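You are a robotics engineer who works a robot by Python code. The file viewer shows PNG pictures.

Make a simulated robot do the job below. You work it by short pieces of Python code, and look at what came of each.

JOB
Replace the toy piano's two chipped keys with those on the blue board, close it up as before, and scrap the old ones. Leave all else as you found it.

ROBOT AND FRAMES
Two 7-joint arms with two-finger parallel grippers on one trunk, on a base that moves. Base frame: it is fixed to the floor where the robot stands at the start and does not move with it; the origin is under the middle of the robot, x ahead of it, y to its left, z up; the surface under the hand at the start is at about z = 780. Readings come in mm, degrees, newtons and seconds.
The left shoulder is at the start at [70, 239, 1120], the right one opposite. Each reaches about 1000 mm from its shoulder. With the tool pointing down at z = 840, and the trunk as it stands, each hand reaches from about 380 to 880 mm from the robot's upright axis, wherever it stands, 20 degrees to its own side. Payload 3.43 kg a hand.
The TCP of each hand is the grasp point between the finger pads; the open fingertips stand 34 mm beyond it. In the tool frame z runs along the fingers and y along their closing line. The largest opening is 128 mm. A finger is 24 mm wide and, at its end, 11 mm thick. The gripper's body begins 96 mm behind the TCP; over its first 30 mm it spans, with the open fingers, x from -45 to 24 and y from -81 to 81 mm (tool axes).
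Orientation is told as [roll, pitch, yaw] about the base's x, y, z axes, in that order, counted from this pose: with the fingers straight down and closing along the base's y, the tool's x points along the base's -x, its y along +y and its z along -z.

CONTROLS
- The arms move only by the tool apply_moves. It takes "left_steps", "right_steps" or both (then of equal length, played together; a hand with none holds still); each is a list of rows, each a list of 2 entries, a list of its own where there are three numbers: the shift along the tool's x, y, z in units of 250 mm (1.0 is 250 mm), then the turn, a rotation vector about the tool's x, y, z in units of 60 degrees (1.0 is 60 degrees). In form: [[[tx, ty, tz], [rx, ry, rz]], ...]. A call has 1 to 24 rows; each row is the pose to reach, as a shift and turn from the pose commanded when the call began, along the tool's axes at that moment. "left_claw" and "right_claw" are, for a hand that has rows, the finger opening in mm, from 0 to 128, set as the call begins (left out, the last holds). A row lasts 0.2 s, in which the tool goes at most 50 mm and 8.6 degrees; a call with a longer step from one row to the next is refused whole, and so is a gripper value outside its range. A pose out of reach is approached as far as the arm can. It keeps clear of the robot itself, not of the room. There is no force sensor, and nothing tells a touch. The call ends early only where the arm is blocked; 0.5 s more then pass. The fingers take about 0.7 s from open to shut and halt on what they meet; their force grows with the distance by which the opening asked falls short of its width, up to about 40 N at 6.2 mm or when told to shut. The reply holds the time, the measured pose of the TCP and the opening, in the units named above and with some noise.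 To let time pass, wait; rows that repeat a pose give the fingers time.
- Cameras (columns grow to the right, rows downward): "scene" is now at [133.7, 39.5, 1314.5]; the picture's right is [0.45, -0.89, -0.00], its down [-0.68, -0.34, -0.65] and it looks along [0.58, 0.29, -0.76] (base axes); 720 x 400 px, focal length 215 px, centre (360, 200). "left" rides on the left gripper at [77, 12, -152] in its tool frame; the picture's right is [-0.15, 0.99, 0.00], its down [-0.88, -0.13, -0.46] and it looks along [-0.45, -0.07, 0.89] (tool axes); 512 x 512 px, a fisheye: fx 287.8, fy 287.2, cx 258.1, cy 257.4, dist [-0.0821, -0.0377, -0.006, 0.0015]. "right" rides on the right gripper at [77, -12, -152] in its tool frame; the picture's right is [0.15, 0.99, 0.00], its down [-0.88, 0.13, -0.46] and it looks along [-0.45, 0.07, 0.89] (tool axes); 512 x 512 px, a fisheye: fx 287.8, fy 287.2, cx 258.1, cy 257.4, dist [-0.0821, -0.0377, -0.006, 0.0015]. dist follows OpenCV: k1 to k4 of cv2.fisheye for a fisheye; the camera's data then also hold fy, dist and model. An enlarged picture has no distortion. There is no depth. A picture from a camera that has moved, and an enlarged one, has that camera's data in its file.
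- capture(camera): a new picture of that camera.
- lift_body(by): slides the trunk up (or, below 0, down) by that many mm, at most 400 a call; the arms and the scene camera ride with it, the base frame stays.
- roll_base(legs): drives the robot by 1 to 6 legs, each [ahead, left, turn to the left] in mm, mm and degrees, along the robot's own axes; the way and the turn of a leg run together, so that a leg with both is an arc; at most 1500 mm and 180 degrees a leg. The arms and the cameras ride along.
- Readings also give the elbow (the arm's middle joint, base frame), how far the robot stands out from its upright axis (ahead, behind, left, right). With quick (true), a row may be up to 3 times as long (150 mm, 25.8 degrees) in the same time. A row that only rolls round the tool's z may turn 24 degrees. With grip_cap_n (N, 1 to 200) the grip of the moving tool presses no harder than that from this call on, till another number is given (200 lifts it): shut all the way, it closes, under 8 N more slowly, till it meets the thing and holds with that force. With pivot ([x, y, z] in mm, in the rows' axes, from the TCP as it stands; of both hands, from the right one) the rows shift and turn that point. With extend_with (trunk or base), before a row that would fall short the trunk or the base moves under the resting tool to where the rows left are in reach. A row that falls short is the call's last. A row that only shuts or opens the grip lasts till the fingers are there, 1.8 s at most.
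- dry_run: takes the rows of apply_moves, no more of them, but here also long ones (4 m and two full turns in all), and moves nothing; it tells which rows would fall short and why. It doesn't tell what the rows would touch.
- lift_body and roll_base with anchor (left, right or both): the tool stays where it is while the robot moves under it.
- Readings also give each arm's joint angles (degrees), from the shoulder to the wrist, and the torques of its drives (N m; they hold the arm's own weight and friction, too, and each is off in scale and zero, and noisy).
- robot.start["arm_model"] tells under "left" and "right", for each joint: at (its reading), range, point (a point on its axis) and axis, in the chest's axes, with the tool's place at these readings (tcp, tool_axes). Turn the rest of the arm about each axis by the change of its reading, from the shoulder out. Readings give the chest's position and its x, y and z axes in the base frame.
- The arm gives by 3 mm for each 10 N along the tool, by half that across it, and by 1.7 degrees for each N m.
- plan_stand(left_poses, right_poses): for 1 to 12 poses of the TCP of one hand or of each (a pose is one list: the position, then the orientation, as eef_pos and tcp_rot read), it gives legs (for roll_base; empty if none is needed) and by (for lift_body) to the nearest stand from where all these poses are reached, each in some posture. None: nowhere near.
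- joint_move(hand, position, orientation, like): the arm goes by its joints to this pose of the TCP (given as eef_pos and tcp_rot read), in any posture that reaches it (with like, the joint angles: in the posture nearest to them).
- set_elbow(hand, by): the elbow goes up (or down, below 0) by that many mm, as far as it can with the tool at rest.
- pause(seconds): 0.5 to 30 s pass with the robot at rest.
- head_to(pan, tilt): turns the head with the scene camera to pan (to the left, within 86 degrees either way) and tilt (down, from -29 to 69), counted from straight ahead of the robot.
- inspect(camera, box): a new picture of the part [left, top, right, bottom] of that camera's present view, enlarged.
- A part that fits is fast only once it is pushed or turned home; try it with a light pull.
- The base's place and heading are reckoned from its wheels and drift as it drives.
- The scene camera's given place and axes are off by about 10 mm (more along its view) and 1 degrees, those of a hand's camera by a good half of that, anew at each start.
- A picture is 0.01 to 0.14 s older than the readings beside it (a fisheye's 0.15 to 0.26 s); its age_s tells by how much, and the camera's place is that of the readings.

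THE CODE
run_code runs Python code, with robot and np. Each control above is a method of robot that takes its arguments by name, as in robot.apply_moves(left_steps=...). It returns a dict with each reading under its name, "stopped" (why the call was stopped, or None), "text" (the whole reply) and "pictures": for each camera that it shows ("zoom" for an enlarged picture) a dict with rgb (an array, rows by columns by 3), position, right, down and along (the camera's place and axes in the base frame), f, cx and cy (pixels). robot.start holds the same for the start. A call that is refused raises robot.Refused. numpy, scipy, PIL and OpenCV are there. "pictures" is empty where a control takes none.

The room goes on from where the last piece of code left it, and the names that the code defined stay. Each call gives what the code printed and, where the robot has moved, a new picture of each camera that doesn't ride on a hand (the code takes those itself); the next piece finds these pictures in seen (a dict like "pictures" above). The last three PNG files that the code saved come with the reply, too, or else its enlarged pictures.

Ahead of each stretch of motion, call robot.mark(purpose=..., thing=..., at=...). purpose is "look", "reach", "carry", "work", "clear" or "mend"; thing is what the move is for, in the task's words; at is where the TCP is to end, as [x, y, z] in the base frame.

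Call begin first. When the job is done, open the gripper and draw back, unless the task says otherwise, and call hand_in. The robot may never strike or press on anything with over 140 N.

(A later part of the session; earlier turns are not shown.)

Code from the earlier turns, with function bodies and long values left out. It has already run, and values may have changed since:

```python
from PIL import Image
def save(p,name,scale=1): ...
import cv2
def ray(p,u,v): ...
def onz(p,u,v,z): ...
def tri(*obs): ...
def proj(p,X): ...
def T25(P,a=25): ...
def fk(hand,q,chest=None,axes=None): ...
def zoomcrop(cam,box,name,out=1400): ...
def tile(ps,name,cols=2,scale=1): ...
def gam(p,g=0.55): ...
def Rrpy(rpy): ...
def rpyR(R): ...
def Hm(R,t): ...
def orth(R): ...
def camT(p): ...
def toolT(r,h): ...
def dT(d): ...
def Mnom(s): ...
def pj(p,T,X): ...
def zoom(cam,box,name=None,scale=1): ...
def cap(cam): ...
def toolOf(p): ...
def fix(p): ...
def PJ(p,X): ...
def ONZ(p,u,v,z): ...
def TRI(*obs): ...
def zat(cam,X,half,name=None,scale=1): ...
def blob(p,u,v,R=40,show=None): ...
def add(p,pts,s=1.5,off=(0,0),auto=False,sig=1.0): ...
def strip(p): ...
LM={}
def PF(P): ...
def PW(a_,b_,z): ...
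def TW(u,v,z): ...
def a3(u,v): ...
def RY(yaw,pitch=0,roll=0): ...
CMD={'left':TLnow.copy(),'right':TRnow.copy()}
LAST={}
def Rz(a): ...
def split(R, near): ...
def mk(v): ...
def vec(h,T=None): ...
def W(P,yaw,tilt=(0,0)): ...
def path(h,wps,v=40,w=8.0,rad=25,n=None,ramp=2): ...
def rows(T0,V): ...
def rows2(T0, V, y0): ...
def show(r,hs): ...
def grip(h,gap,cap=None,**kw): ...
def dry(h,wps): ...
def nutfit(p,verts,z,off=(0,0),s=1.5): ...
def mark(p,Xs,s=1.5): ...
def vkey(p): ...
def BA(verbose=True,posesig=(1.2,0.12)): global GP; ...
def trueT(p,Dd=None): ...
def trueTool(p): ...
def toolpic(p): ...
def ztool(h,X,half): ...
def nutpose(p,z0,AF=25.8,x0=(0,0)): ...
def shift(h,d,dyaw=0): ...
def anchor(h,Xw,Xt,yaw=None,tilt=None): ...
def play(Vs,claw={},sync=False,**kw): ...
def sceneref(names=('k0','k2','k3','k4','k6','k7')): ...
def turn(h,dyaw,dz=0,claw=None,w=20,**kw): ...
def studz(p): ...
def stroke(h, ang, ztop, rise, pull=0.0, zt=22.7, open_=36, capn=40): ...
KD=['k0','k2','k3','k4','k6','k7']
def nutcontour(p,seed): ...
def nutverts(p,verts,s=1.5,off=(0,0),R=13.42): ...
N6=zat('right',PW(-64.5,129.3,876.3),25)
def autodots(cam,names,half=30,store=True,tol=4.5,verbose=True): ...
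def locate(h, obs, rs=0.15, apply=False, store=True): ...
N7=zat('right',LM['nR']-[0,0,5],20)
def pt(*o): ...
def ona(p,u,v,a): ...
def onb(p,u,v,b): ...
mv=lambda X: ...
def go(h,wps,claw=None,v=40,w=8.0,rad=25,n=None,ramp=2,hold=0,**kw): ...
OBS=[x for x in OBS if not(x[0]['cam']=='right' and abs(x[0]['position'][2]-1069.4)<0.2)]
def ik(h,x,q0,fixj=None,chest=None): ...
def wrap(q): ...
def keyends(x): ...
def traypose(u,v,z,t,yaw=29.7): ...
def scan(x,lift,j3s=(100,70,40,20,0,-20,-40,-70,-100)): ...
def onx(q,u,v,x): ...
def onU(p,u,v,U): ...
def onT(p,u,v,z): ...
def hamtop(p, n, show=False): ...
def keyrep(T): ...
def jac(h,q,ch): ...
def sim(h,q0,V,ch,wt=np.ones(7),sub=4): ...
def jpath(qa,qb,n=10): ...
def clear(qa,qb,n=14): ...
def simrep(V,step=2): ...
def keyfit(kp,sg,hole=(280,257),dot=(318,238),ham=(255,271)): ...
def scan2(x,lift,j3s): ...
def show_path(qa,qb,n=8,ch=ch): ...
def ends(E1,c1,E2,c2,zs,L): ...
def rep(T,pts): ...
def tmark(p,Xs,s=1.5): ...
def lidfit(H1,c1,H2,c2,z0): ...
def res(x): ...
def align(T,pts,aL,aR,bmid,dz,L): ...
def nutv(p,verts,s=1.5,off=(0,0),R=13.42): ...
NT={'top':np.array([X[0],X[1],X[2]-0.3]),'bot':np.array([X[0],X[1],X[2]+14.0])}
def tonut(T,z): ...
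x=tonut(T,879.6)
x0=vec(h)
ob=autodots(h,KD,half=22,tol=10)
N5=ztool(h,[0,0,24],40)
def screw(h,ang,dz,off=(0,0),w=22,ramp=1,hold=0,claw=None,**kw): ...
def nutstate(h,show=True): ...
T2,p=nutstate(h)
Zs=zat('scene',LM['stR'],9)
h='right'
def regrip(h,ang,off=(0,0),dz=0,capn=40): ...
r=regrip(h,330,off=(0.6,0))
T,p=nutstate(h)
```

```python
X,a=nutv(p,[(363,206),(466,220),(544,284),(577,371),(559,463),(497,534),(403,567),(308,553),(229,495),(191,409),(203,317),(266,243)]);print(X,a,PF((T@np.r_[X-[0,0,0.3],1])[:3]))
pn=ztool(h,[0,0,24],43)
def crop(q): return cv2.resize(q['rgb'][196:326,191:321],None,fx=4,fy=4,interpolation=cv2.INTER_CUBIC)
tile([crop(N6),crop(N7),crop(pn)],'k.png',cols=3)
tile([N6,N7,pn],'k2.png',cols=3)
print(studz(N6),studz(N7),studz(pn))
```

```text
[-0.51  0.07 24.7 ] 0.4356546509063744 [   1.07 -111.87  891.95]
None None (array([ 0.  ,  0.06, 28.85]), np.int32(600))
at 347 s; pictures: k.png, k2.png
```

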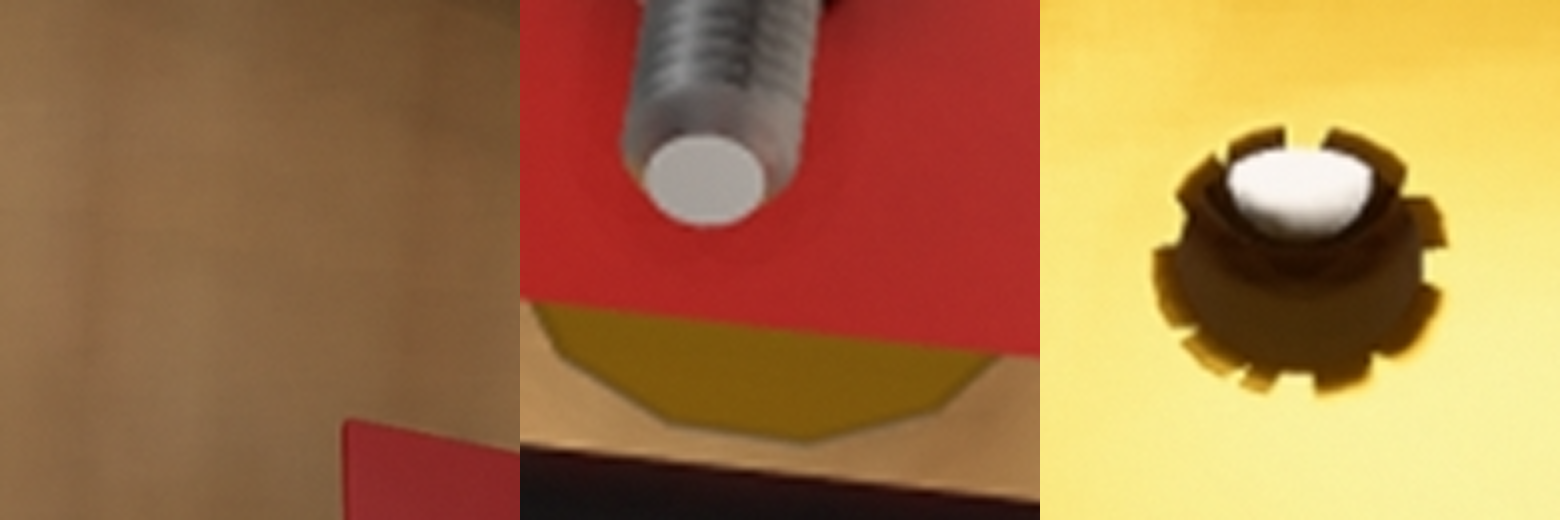

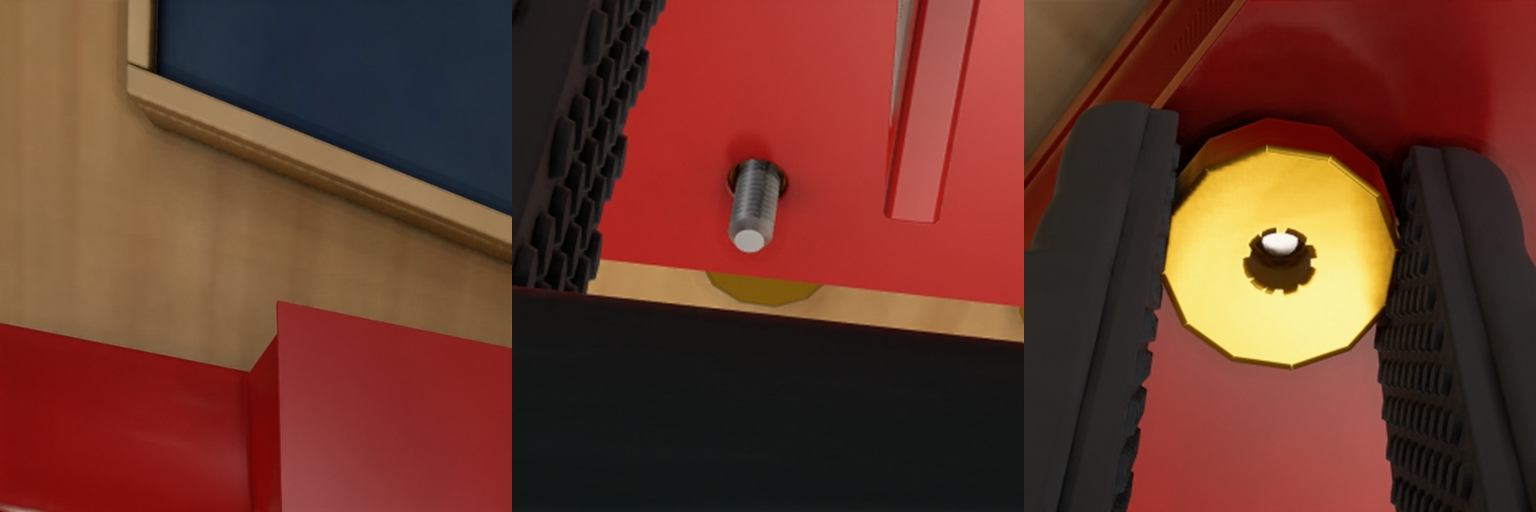

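```python
h='right'
off=(-0.5,0)
r=screw(h,-180,-0.8,off=off,hold=1,grip_cap_n=22,claw=0)
T,p=nutstate(h)
def showN(p,name='k.png'): Image.fromarray(tmark(p,[[0,0,24]]+[[13.42*np.cos(t),13.42*np.sin(t),24.3] for t in np.radians(np.arange(15,360,30))])).save(name)
showN(p)
C1=zat(h,LM['lFR'],25);C2=zat(h,LM['lBR'],25)
Zs=zat('scene',LM['stR'],7);Image.fromarray(mark(Zs,[LM['nR']+[0,0,2],LM['nR']],2)).save('s.png')
```

```text
located [   0.3  -112.76  915.01] [-117.25   -0.05   -0.  ] minus cmd (piano axes) [-0.17 -0.55 -1.2 ] [ 0.75 -0.05 -0.  ] res 0.1
  cmd yaw -118.0 read yaw -117.7 j7 13.5 tq [0.2, -0.59, -0.33] gap 24.3 z-cmd -1.7 piano [-0.07  0.05] stud (array([ 0.  , -0.04, 26.14]), np.int32(773)) None
at 349 s; pictures: scene, k.png, s.png
```

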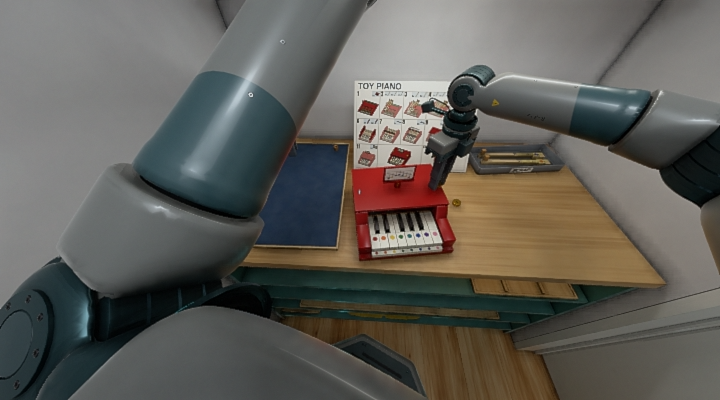

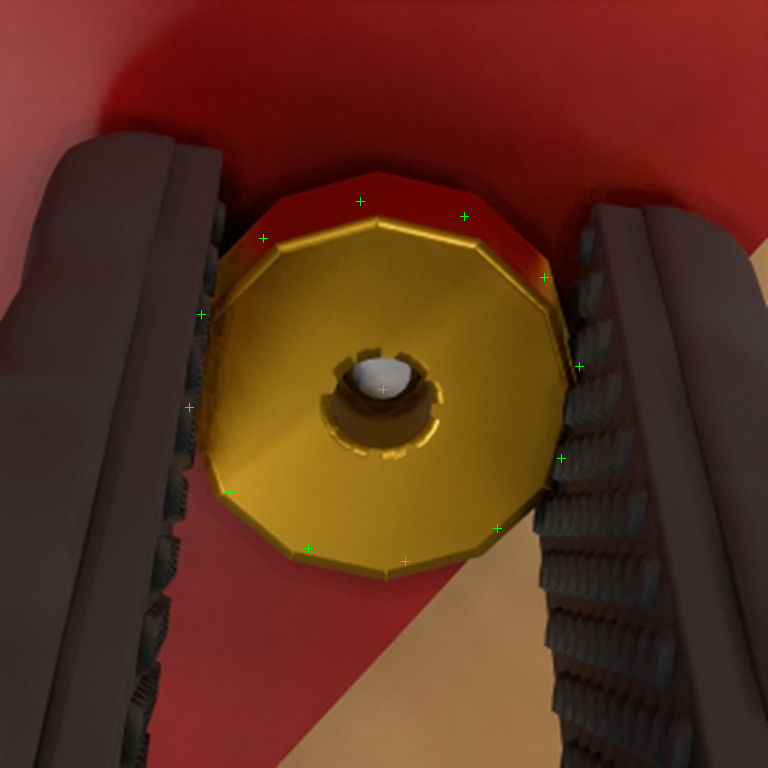

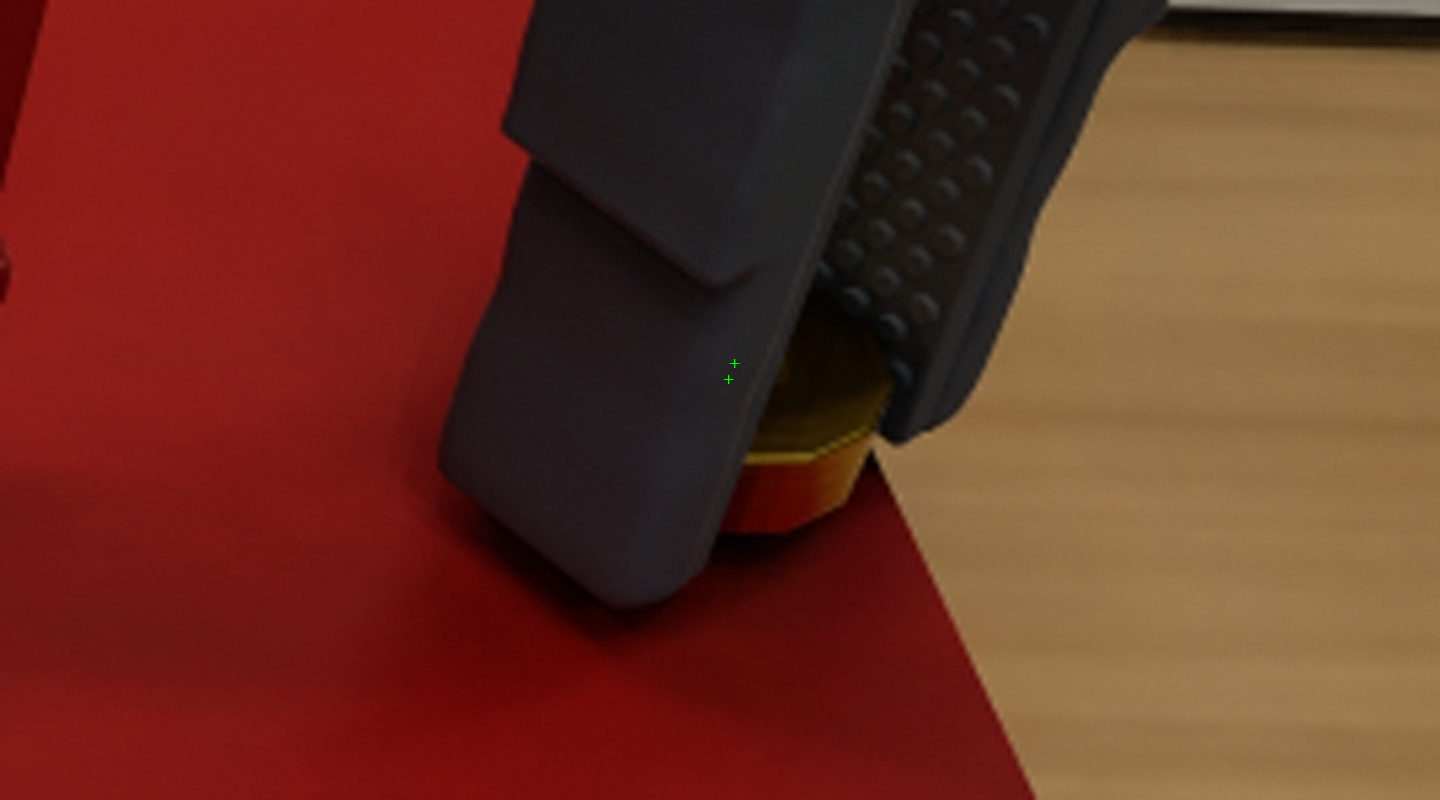

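```python
X,a=nutv(p,[(378,216),(481,241),(550,312),(545,490),(480,556),(387,580),(292,560),(221,499),(216,318),(278,243)]);print(X,a,PF((T@np.r_[X-[0,0,0.3],1])[:3]))
def studdepth(p,X):
    # lower edge of the stud's flat top against the nut's centre
    im=p['rgb'].astype(np.float32);m=((im[...,2]>0.7*im[...,0])&(im[...,2]>45)).astype(np.uint8)
    q=toolpic(p);u,v=proj(q,[X[0],X[1],X[2]+4]);M=np.zeros_like(m);cv2.circle(M,(int(u),int(v)),36,1,-1);m*=M
    n,lab,st,ce=cv2.connectedComponentsWithStats(m);k=1+np.argmax(st[1:,4]);ys,xs=np.nonzero(lab==k)
    vb=np.sort(ys)[-4:].mean()+1;o,d=ray(q,xs[ys>=ys.max()-1].mean()+.5,vb);t=(X[0]-2.0-o[0])/d[0]
    return round((o+d*t)[2]-X[2],2),st[k,4]
print(studdepth(p,X),studdepth(N5,np.array([0.74,0.02,23.74])),studdepth(pn,np.array([-0.51,0.07,24.7])))
```

```text
[-1.38  0.08 24.53] 5.436455455807033 [  -0.85 -113.55  890.78]
(np.float64(5.97), np.int32(773)) (np.float64(10.32), np.int32(253)) (np.float64(7.16), np.int32(600))
at 349 s; pictures: none, as the robot has not moved
```

```python
h='right'
r=screw(h,-90,+1.5,off=(-0.5,0),hold=1,w=18)
T,p=nutstate(h)
showN(p)
Zs=zat('scene',LM['stR'],7);Image.fromarray(mark(Zs,[LM['nR']+[0,0,2],LM['nR']],2)).save('s.png')
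```

```text
cmd yaw -208.0 read yaw 152.1 j7 103.2 tq [1.11, -0.73, -0.35] gap 24.3 z-cmd -2.0 piano [-0.13  0.08] stud (array([ 0.  , -0.17, 25.88]), np.int32(873)) None
at 351 s; pictures: scene, k.png, s.png
```

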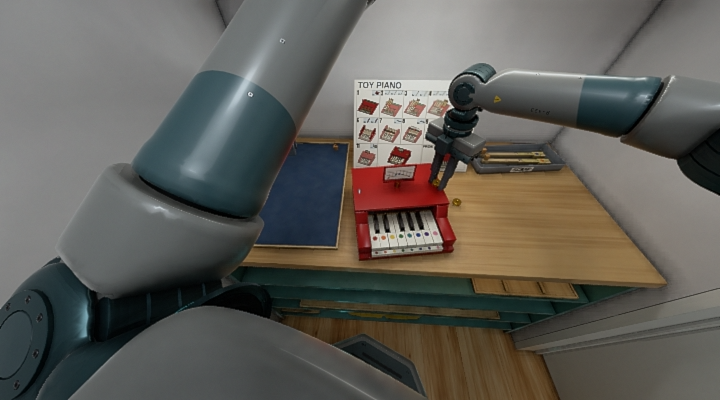

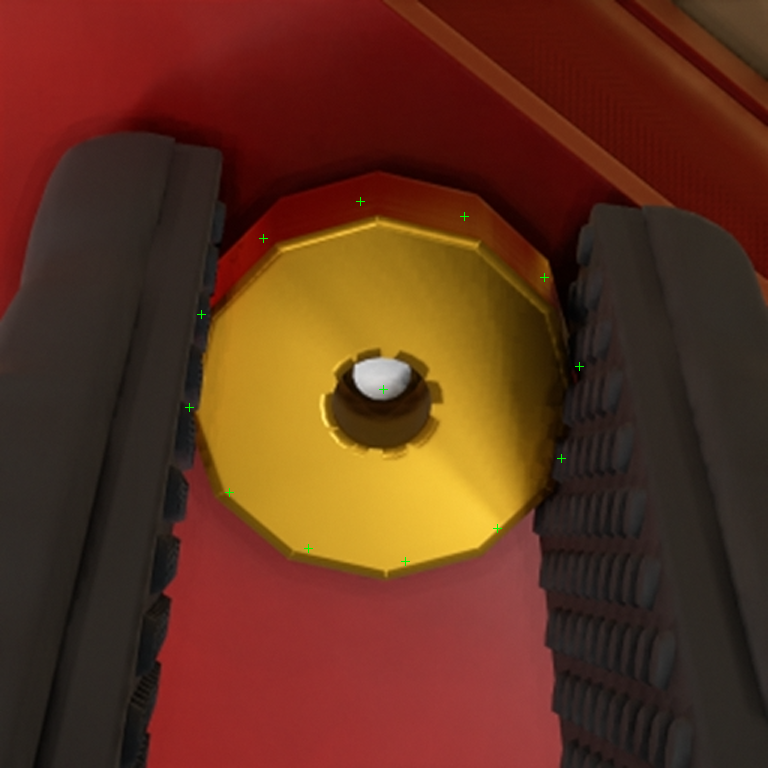

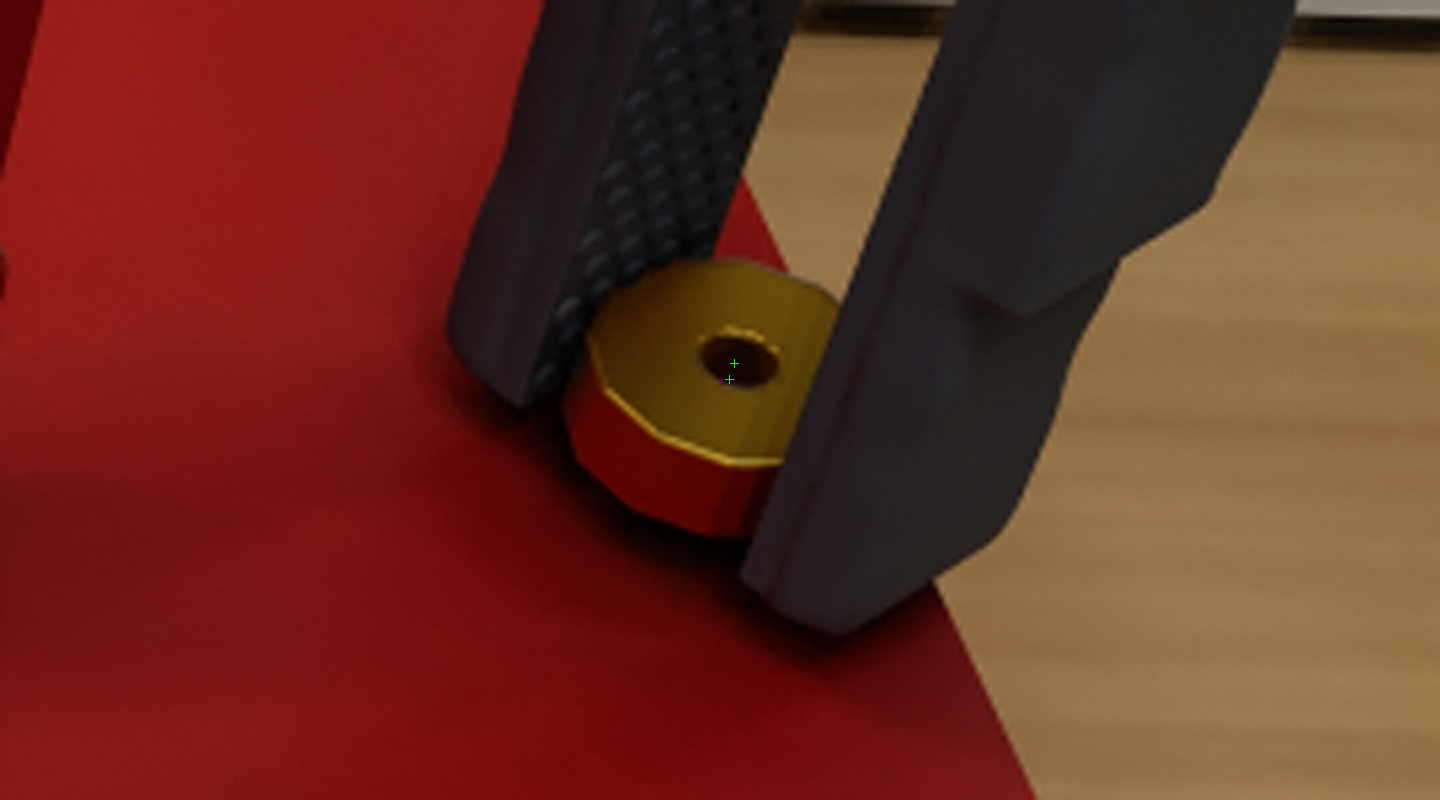

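```python
h='right'
def scenez(X0,ST,p=None,half=7):
    # height of the nut's top from its dark hole, on the stud's axis
    p=p or zat('scene',X0,half);u,v=PJ(p,X0);g=cv2.GaussianBlur(p['rgb'].astype(np.float32)[...,1],(0,0),1.0)
    R=34;sub=g[int(v)-R:int(v)+R,int(u)-R:int(u)+R];m=(sub<0.5*np.percentile(sub,70)).astype(np.uint8)
    n,lab,st,ce=cv2.connectedComponentsWithStats(m);c=[k for k in range(1,n) if 200<st[k,4]<900]
    if not c: return None,p
    k=min(c,key=lambda k:np.hypot(*(ce[k]-R)));uu,vv=ce[k]+[int(u)-R+.5,int(v)-R+.5]
    zs=np.arange(885,900,0.05);e=[np.linalg.norm(PJ(p,[*ST[:2],z])-[uu,vv]) for z in zs];i=int(np.argmin(e))
    return (round(zs[i],2),round(e[i],1),st[k,4]),p
print(scenez(LM['nR']+[0,0,2],LM['stR'],Zs)[0])
r=screw(h,-60,-1.4,off=(-0.5,0));turned=645
play({h:vec(h)[None]},{h:36},quiet=True)
r=screw(h,330,0,off=(0,0),w=23.5,hold=1)
print(sceneref().mean(0));z_,Zs=scenez(LM['nR']+[0,0,2],LM['stR']);print(z_)
T,p=nutstate(h);showN(p)
Image.fromarray(mark(Zs,[LM['nR']+[0,0,2],LM['nR']],2)).save('s.png')
```

```text
(np.float64(892.35), np.float64(1.6), np.int32(729))
[-0.11  0.09]
None
located [   1.32 -111.52  915.6 ] [61.93 -0.01  0.25] minus cmd (piano axes) [ 1.54  1.37 -0.72] [-0.07 -0.01  0.25] res 0.07
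  cmd yaw 62.0 read yaw 62.2 j7 -166.3 tq [0.0, -0.34, -0.42] gap 36.6 z-cmd -0.8 piano [-0.11  0.1 ] stud (array([ 0.  , -0.26, 30.28]), np.int32(925)) None
at 357 s; pictures: scene, k.png, s.png
```

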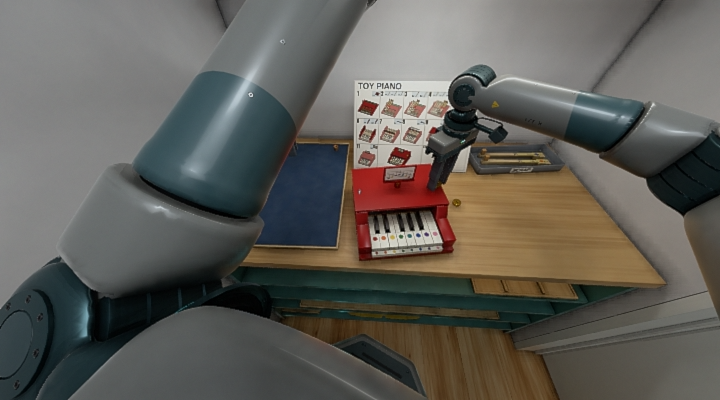

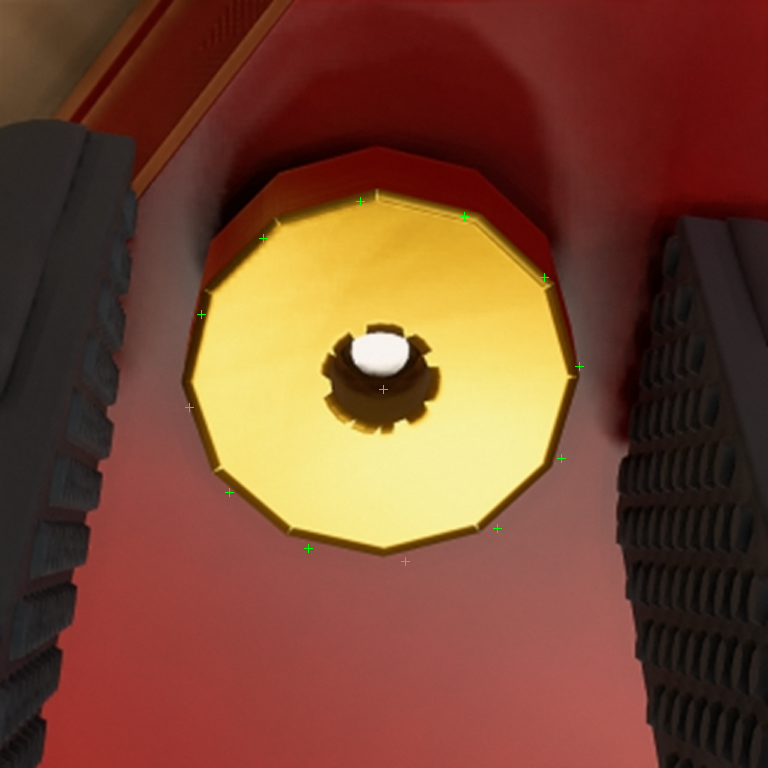

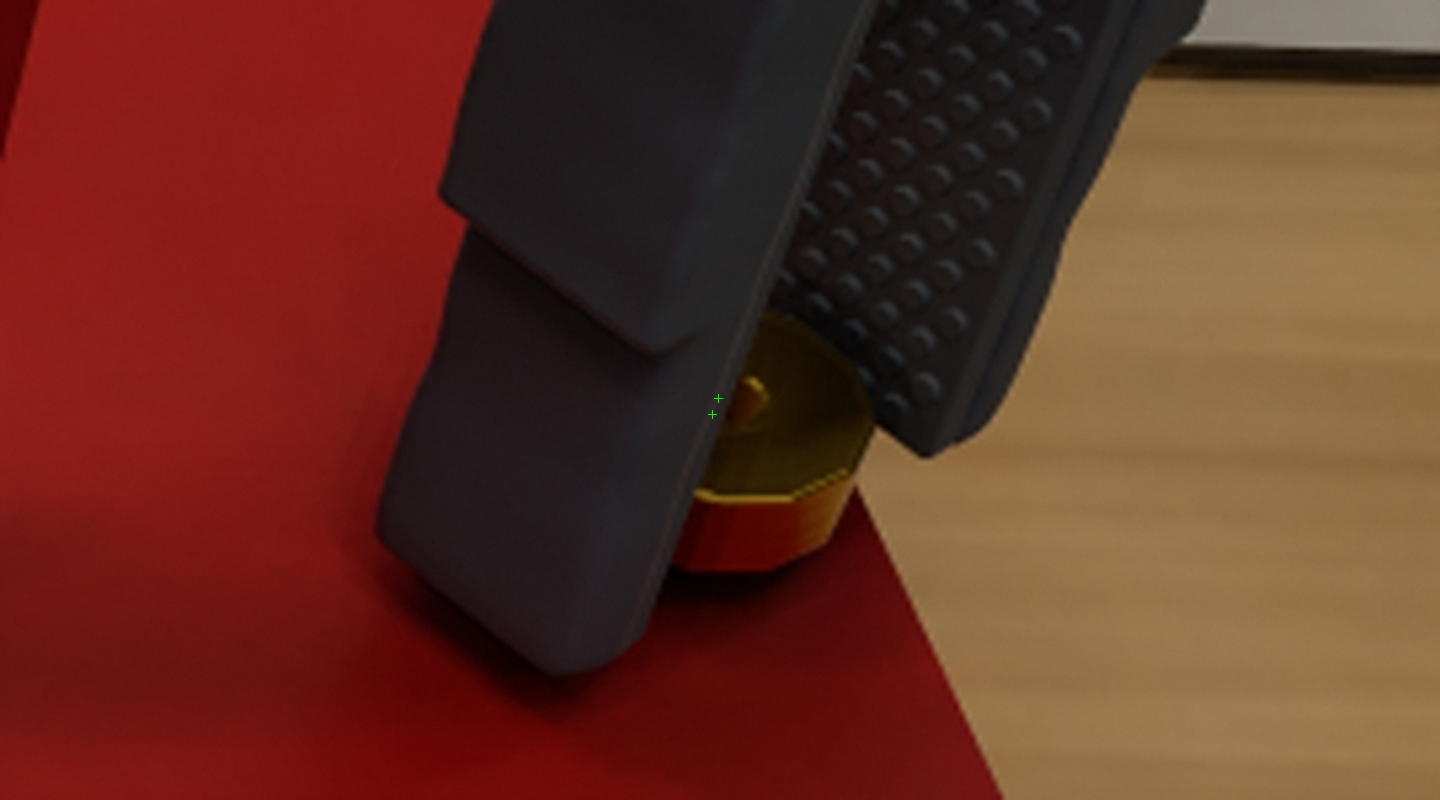

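```python
VT=[(377,190),(481,215),(553,286),(579,377),(551,466),(480,532),(384,556),(288,535),(214,471),(182,382),(206,290),(274,219)]
X,a=nutv(p,VT);print(X,a,PF((T@np.r_[X-[0,0,0.3],1])[:3]),studdepth(p,X))
def nutedge(p,X0,a0,R=13.42):
    # fit of the twelve-sided outline (near half, against the background) by image gradient
    from scipy.optimize import minimize
    from scipy.ndimage import map_coordinates as mc
    im=cv2.GaussianBlur(p['rgb'].astype(np.float32),(0,0),1.0);q=toolpic(p)
    yel=im[...,1]/(im[...,0]+8)-im[...,2]/(im[...,0]+8)
    def P2(P):
        d=P-q['position'];z=d@q['along'];return np.c_[q['cx']+q['f']*(d@q['right'])/z,q['cy']+q.get('fy',q['f'])*(d@q['down'])/z]-.5
    def score(x):
        s=0
        for k in range(12):
            t=np.radians(x[3]+30*k);n=np.array([np.cos(t),np.sin(t),0]);e=np.array([-n[1],n[0],0])
            if n[0]>0.3: continue
            P=x[:3]+n*R*np.cos(np.pi/12)+np.linspace(-2.8,2.8,9)[:,None]*e
            i_,o_=P2(P-n*0.22),P2(P+n*0.22)
            s+=np.sqrt(sum((mc(im[...,c],[i_[:,1],i_[:,0]],order=1)-mc(im[...,c],[o_[:,1],o_[:,0]],order=1))**2 for c in range(3))).mean()
        return -s
    return None
# the scene camera's view of the near corners
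for u,v in ((791,500),(849,472)):
    zs=np.arange(886,898,0.05);e=[abs(np.linalg.norm((ONZ(Zs,u/2,v/2,z)-LM['stR'])[:2])-13.3) for z in zs];print(zs[int(np.argmin(e))])
```

```text
[ 1.06 -0.37 23.1 ] 5.599232913141084 [   0.49 -112.32  892.8 ] (np.float64(5.56), np.int32(925))
892.1999999999944
892.1999999999944
at 357 s; pictures: none, as the robot has not moved
```

```python
h='right'
Pg=(CMD[h]@np.array([X[0]*0.8,X[1]*0.8,0,1]))[:3]
r=play({h:W(Pg,57.5)[None]},{h:0},grip_cap_n=25,quiet=True)
if r['right_finger_gap']>27: r=grip(h,0,quiet=True)
r=screw(h,-330,-0.9,hold=1);turned+=330
T,p1=nutstate(h)
sr=sceneref()
if np.abs(sr).max()<1 and not r['stopped']:
    r=regrip(h,330,capn=25)
    r=screw(h,-330,-0.9,hold=1);turned+=330
    T,p2=nutstate(h)
    play({h:vec(h)[None]},{h:36},quiet=True)
    r=screw(h,330,0,w=23.5,hold=1)
    T,p=nutstate(h)
    Zs=zat('scene',LM['nR']+[0,0,2],7);Image.fromarray(mark(Zs,[LM['nR']+[0,0,2],LM['nR']],2)).save('s.png')
    showN(p);tile([p1,p2],'k2.png')
print(turned)
```

```text
located [  -0.19 -112.99  914.27] [-271.57   -0.09    0.01] minus cmd (piano axes) [ 0.62  0.58 -1.15] [ 0.93 -0.09  0.01] res 0.05
  cmd yaw -272.5 read yaw 87.8 j7 167.0 tq [0.54, -0.36, -0.33] gap 24.2 z-cmd -0.7 piano [-0.13  0.07] stud (array([ 0.  , -0.17, 25.21]), np.int32(1039)) None
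located [   0.28 -112.18  913.57] [-272.47   -0.03   -0.1 ] minus cmd (piano axes) [ 1.09  1.39 -0.95] [ 0.03 -0.03 -0.1 ] res 0.05
  cmd yaw -272.5 read yaw 87.6 j7 167.9 tq [0.7, 0.08, -0.32] gap 26.0 z-cmd -1.1 piano [-0.17  0.09] stud (array([ 0.  , -0.07, 26.84]), np.int32(1153)) None
located [   0.51 -112.77  913.56] [57.49 -0.02 -0.03] minus cmd (piano axes) [ 1.32  0.81 -0.95] [-0.01 -0.02 -0.03] res 0.09
  cmd yaw 57.5 read yaw 57.7 j7 -161.5 tq [0.09, -0.23, -0.4] gap 35.8 z-cmd -1.4 piano [-0.16  0.13] stud (array([ 0.  ,  0.31, 25.37]), np.int32(1161)) None
1305
at 375 s; pictures: scene, s.png, k.png, k2.png
```

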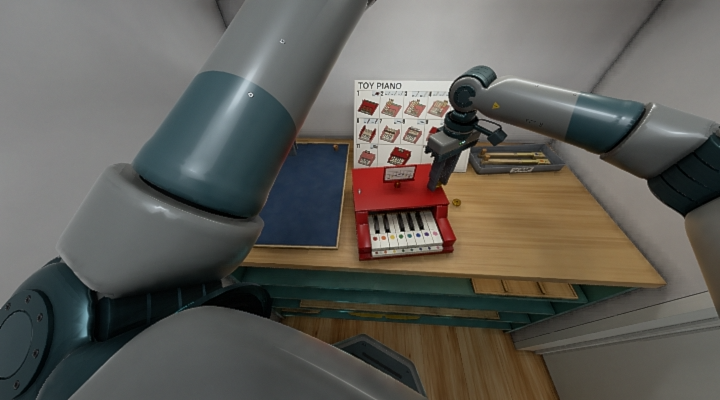

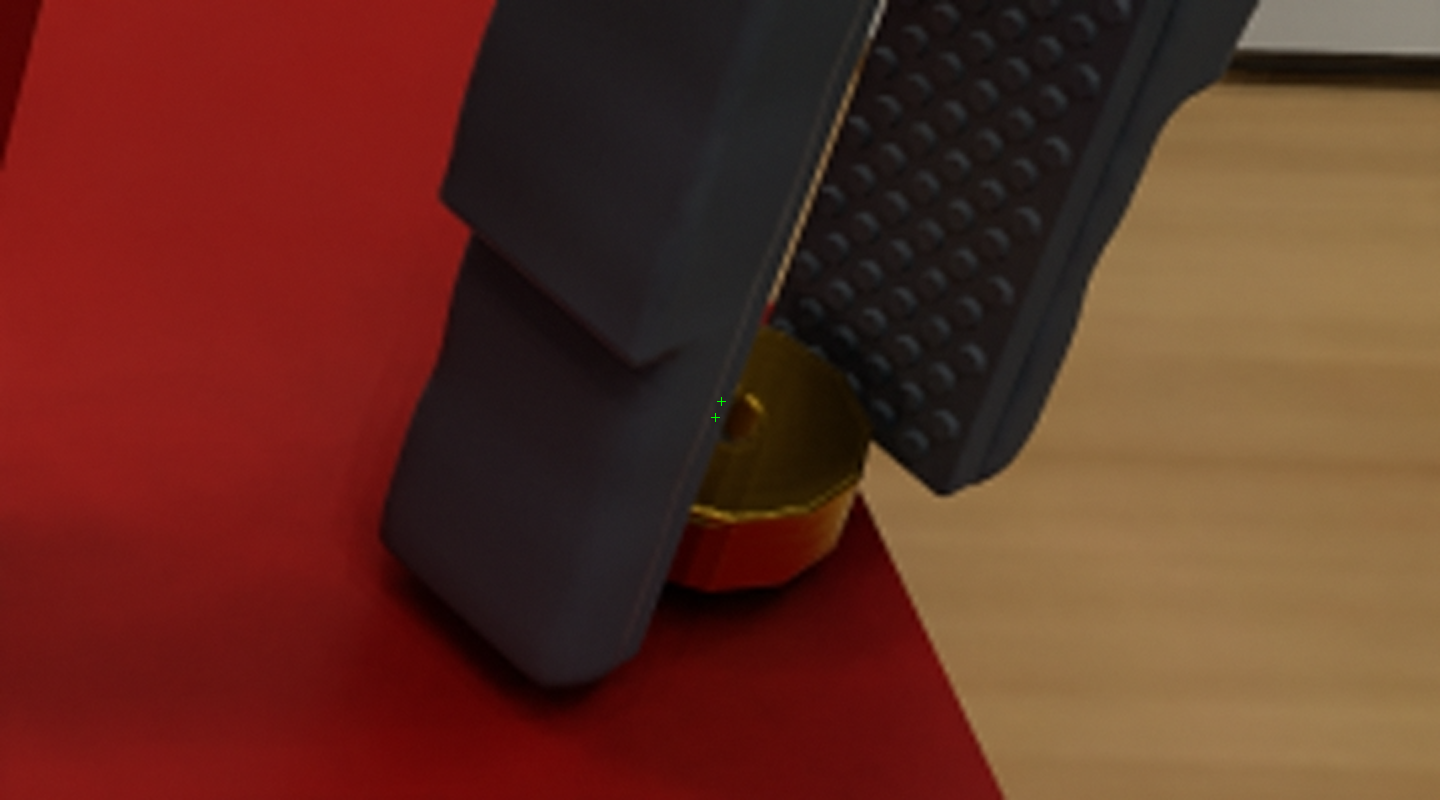

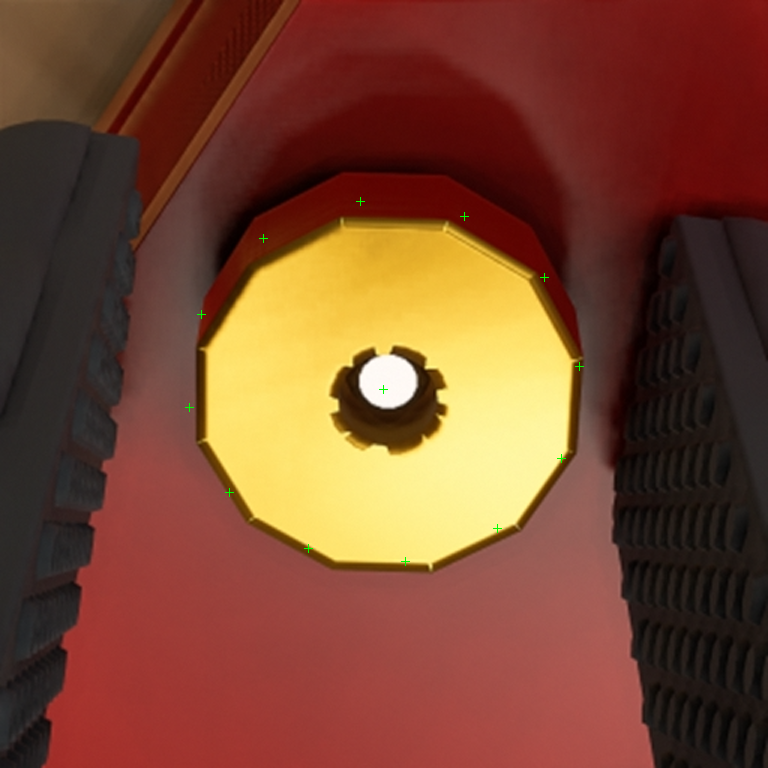

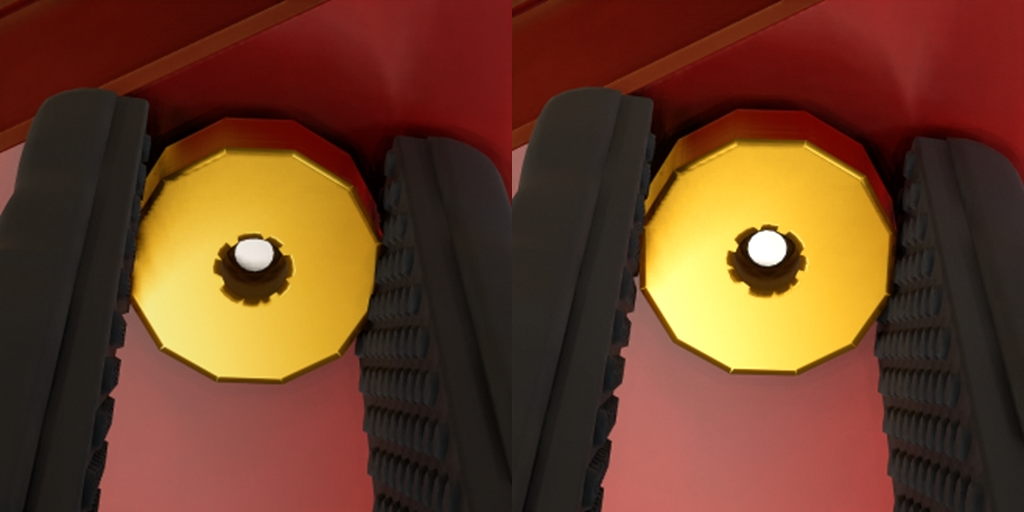

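```python
VT=[(341,216),(447,221),(535,275),(583,358),(577,453),(521,529),(433,572),(333,570),(248,522),(196,442),(197,347),(250,263)]
X,a=nutv(p,VT);print(X,a,PF((T@np.r_[X-[0,0,0.3],1])[:3]),studdepth(p,X))
for u,v in ((723,523),(797,518),(856,486)):
    zs=np.arange(886,898,0.05);e=[abs(np.linalg.norm((ONZ(Zs,u/2,v/2,z)-LM['stR'])[:2])-13.3) for z in zs];print(zs[int(np.argmin(e))])
# the same measures on the pictures from before it was loosened
print([(o[0]['cam'],o[3]) for o in OBS if o[3] in('nR','nL')])
import os,glob
print(os.getcwd(),sorted(glob.glob('*'))[:40],len(glob.glob('*')))
```

```text
[-0.03  0.29 22.22] -6.717456036908502 [   0.42 -112.5   891.64] (np.float64(3.09), np.int32(1161))
889.8999999999965
889.8999999999965
887.3999999999987
[('scene', 'nL'), ('scene', 'nR'), ('right', 'nL'), ('right', 'nR'), ('left', 'nL'), ('right', 'nR')]
/workdir/runs/start0 ['k.png', 'k0.png', 'k2.png', 'l.png', 'l0.png', 'now.json', 'pics', 'printed.txt', 'r.png', 'r0.png', 's.png', 'z1.png', 'z2.png', 'z3.png'] 14
at 375 s; pictures: none, as the robot has not moved
```

```python
h='right'
Pg=(CMD[h]@np.array([X[0],X[1],-0.5,1]))[:3]
r=play({h:W(Pg,62)[None]},{h:0},grip_cap_n=40,quiet=True)
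if r['right_finger_gap']>27: r=grip(h,0,quiet=True)
p0=ztool(h,[0,0,24],40);print('gap',r['right_finger_gap'],r['right_joint torques'][6]);pics=[p0]
def feel(h):
    r=LAST;lag=(r[h+'_tcp_rot'][2]-vec(h)[3]+180)%360-180;sr=sceneref()
    print('yaw',round(vec(h)[3]),'lag',round(lag,1),'tq7',r[h+'_joint torques'][6],'gap',r[h+'_finger_gap'],'piano',sr[0].round(2),sr[-1].round(2),r['stopped'])
    return r[h+'_joint torques'][6],lag,np.abs(sr).max()
for k in range(7):
    r=screw(h,-45,-0.1,w=15);turned+=45
    tq,lag,mv_=feel(h);pics.append(ztool(h,[0,0,24],40))
    if tq>-0.2 or mv_>0.7 or r['stopped']: break
print(turned);tile(pics,'k.png',cols=4,scale=0.75)
```

```text
gap 25.4 -0.45
yaw 17 lag 0.3 tq7 -0.3 gap 25.4 piano [-0.02  0.02] [-0.2  -0.01] None
yaw -28 lag 0.3 tq7 -0.33 gap 25.4 piano [0.05 0.07] [-0.14  0.06] None
yaw -73 lag 0.4 tq7 -0.36 gap 25.4 piano [0.05 0.06] [-0.17  0.06] None
yaw -118 lag 0.3 tq7 -0.37 gap 25.4 piano [0.03 0.  ] [-0.22 -0.02] None
yaw -163 lag 0.2 tq7 -0.25 gap 25.4 piano [ 0.   -0.01] [-0.18 -0.  ] None
yaw -208 lag 0.3 tq7 -0.16 gap 25.4 piano [-0.01  0.02] [-0.26  0.04] None
1575
at 385 s; pictures: scene, k.png
```

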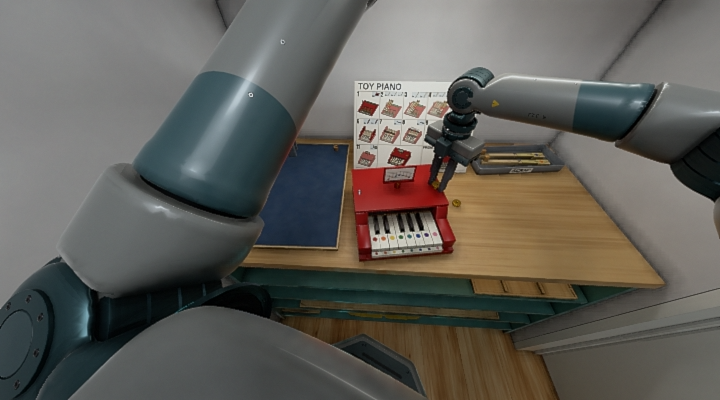

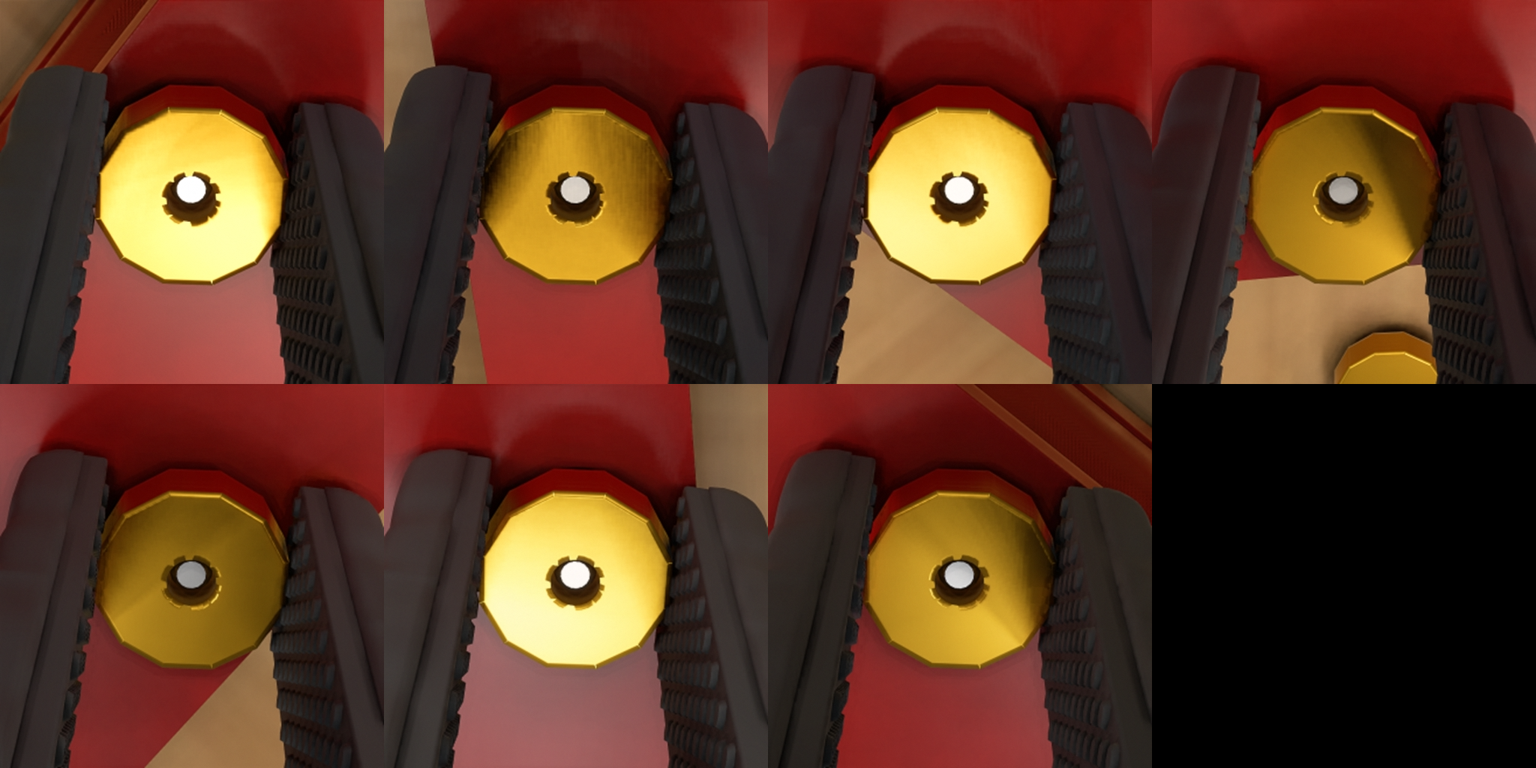

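```python
h='right'
pics=[pics[-1]]
for k in range(3):
    r=screw(h,-21,-0.05,w=10);turned+=21
    tq,lag,mv_=feel(h);pics.append(ztool(h,[0,0,24],40))
    if tq>0.08 or mv_>0.8 or r['stopped']: break
print(turned);tile(pics,'k.png',cols=4,scale=0.75)
```

```text
yaw -229 lag 0.4 tq7 -0.12 gap 25.4 piano [0.   0.03] [-0.26  0.04] None
yaw -250 lag 0.6 tq7 -0.09 gap 25.5 piano [-0.03  0.04] [-0.24  0.04] None
yaw -271 lag 1.0 tq7 0.01 gap 25.5 piano [-0.04  0.05] [-0.33  0.04] None
1638
at 388 s; pictures: scene, k.png
```

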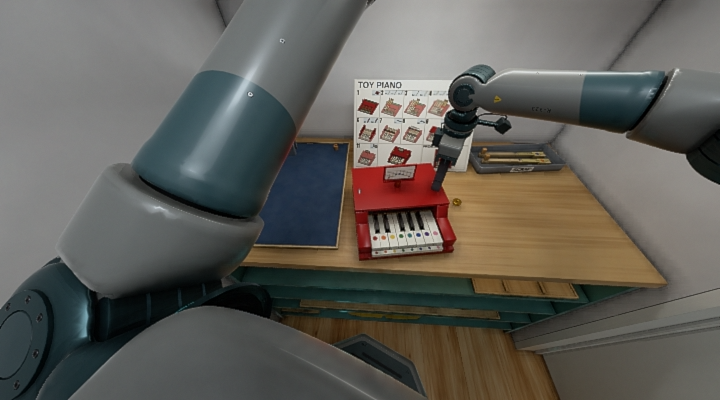

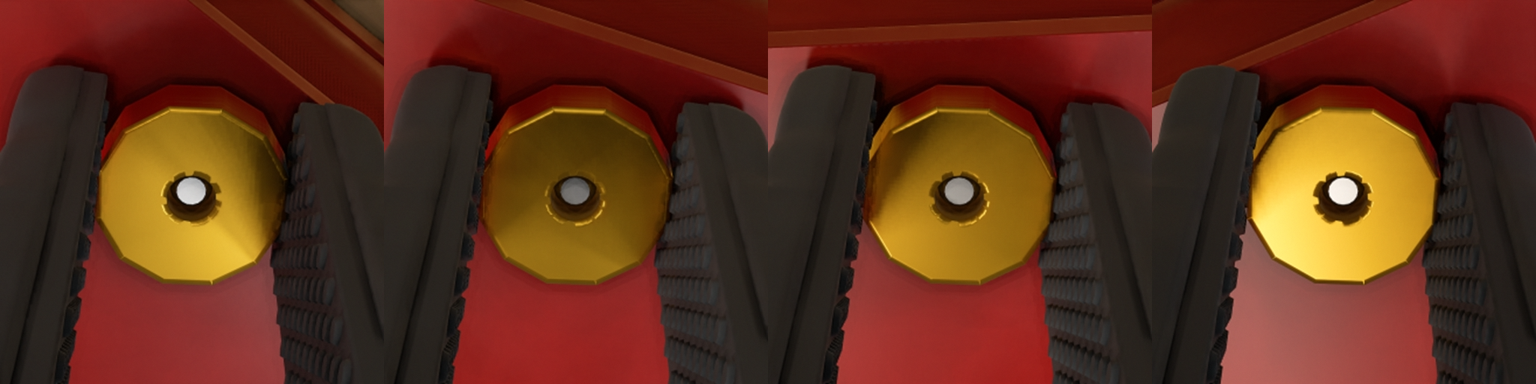

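```python
fs=sorted(glob.glob('pics/*'));print(len(fs));print([os.path.basename(f) for f in fs[:140]])
```

```text
3944
['000_left.json', '000_left.png', '000_right.json', '000_right.png', '000_scene.json', '000_scene.png', '001_scene.json', '001_scene.png', '002_zoom.json', '002_zoom.png', '003_left.json', '003_left.png', '004_right.json', '004_right.png', '005_zoom.json', '005_zoom.png', '006_zoom.json', '006_zoom.png', '007_zoom.json', '007_zoom.png', '008_zoom.json', '008_zoom.png', '009_zoom.json', '009_zoom.png', '010_zoom.json', '010_zoom.png', '011_zoom.json', '011_zoom.png', '012_zoom.json', '012_zoom.png', '014_zoom.json', '014_zoom.png', '015_scene.json', '015_scene.png', '016_zoom.json', '016_zoom.png', '017_zoom.json', '017_zoom.png', '018_zoom.json', '018_zoom.png', '019_zoom.json', '019_zoom.png', '020_zoom.json', '020_zoom.png', '021_zoom.json', '021_zoom.png', '022_zoom.json', '022_zoom.png', '023_zoom.json', '023_zoom.png', '024_zoom.json', '024_zoom.png', '025_zoom.json', '025_zoom.png', '026_left.json', '026_left.png', '027_right.json', '027_right.png', '028_right.json', '028_right.png', '029_right.json', '029_right.png', '030_right.json', '030_right.png', '032_scene.json', '032_scene.png', '033_left.json', '033_left.png', '034_zoom.json', '034_zoom.png', '035_zoom.json', '035_zoom.png', '036_zoom.json', '036_zoom.png', '037_zoom.json', '037_zoom.png', '038_zoom.json', '038_zoom.png', '039_zoom.json', '039_zoom.png', '040_zoom.json', '040_zoom.png', '041_zoom.json', '041_zoom.png', '042_zoom.json', '042_zoom.png', '043_zoom.json', '043_zoom.png', '044_left.json', '044_left.png', '045_zoom.json', '045_zoom.png', '046_right.json', '046_right.png', '047_zoom.json', '047_zoom.png', '048_scene.json', '048_scene.png', '049_zoom.json', '049_zoom.png', '050_zoom.json',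 '050_zoom.png', '051_left.json', '051_left.png', '052_zoom.json', '052_zoom.png', '053_right.json', '053_right.png', '054_zoom.json', '054_zoom.png', '055_left.json', '055_left.png', '056_zoom.json', '056_zoom.png', '057_scene.json', '057_scene.png', '058_zoom.json', '058_zoom.png', '061_zoom.json', '061_zoom.png', '062_right.json', '062_right.png', '063_zoom.json', '063_zoom.png', '064_left.json', '064_left.png', '065_zoom.json', '065_zoom.png', '066_scene.json', '066_scene.png', '068_right.json', '068_right.png', '069_zoom.json', '069_zoom.png', '070_right.json', '070_right.png', '071_zoom.json', '071_zoom.png', '072_right.json', '072_right.png']
at 388 s; pictures: none, as the robot has not moved
```

```python
zs_=[f for f in fs if f.endswith('_zoom.png') and 69<=int(os.path.basename(f).split('_')[0])<=135]
ims=[]
for f in zs_:
    im=np.array(Image.open(f).convert('RGB'))
    if im.shape[0]!=512: continue
    im=cv2.resize(im,(256,256),interpolation=cv2.INTER_AREA);cv2.putText(im,os.path.basename(f)[:3],(5,25),0,0.9,(0,255,0),2);ims.append(im)
tile(ims,'k.png',cols=6)
```

```text
at 388 s; pictures: k.png
```

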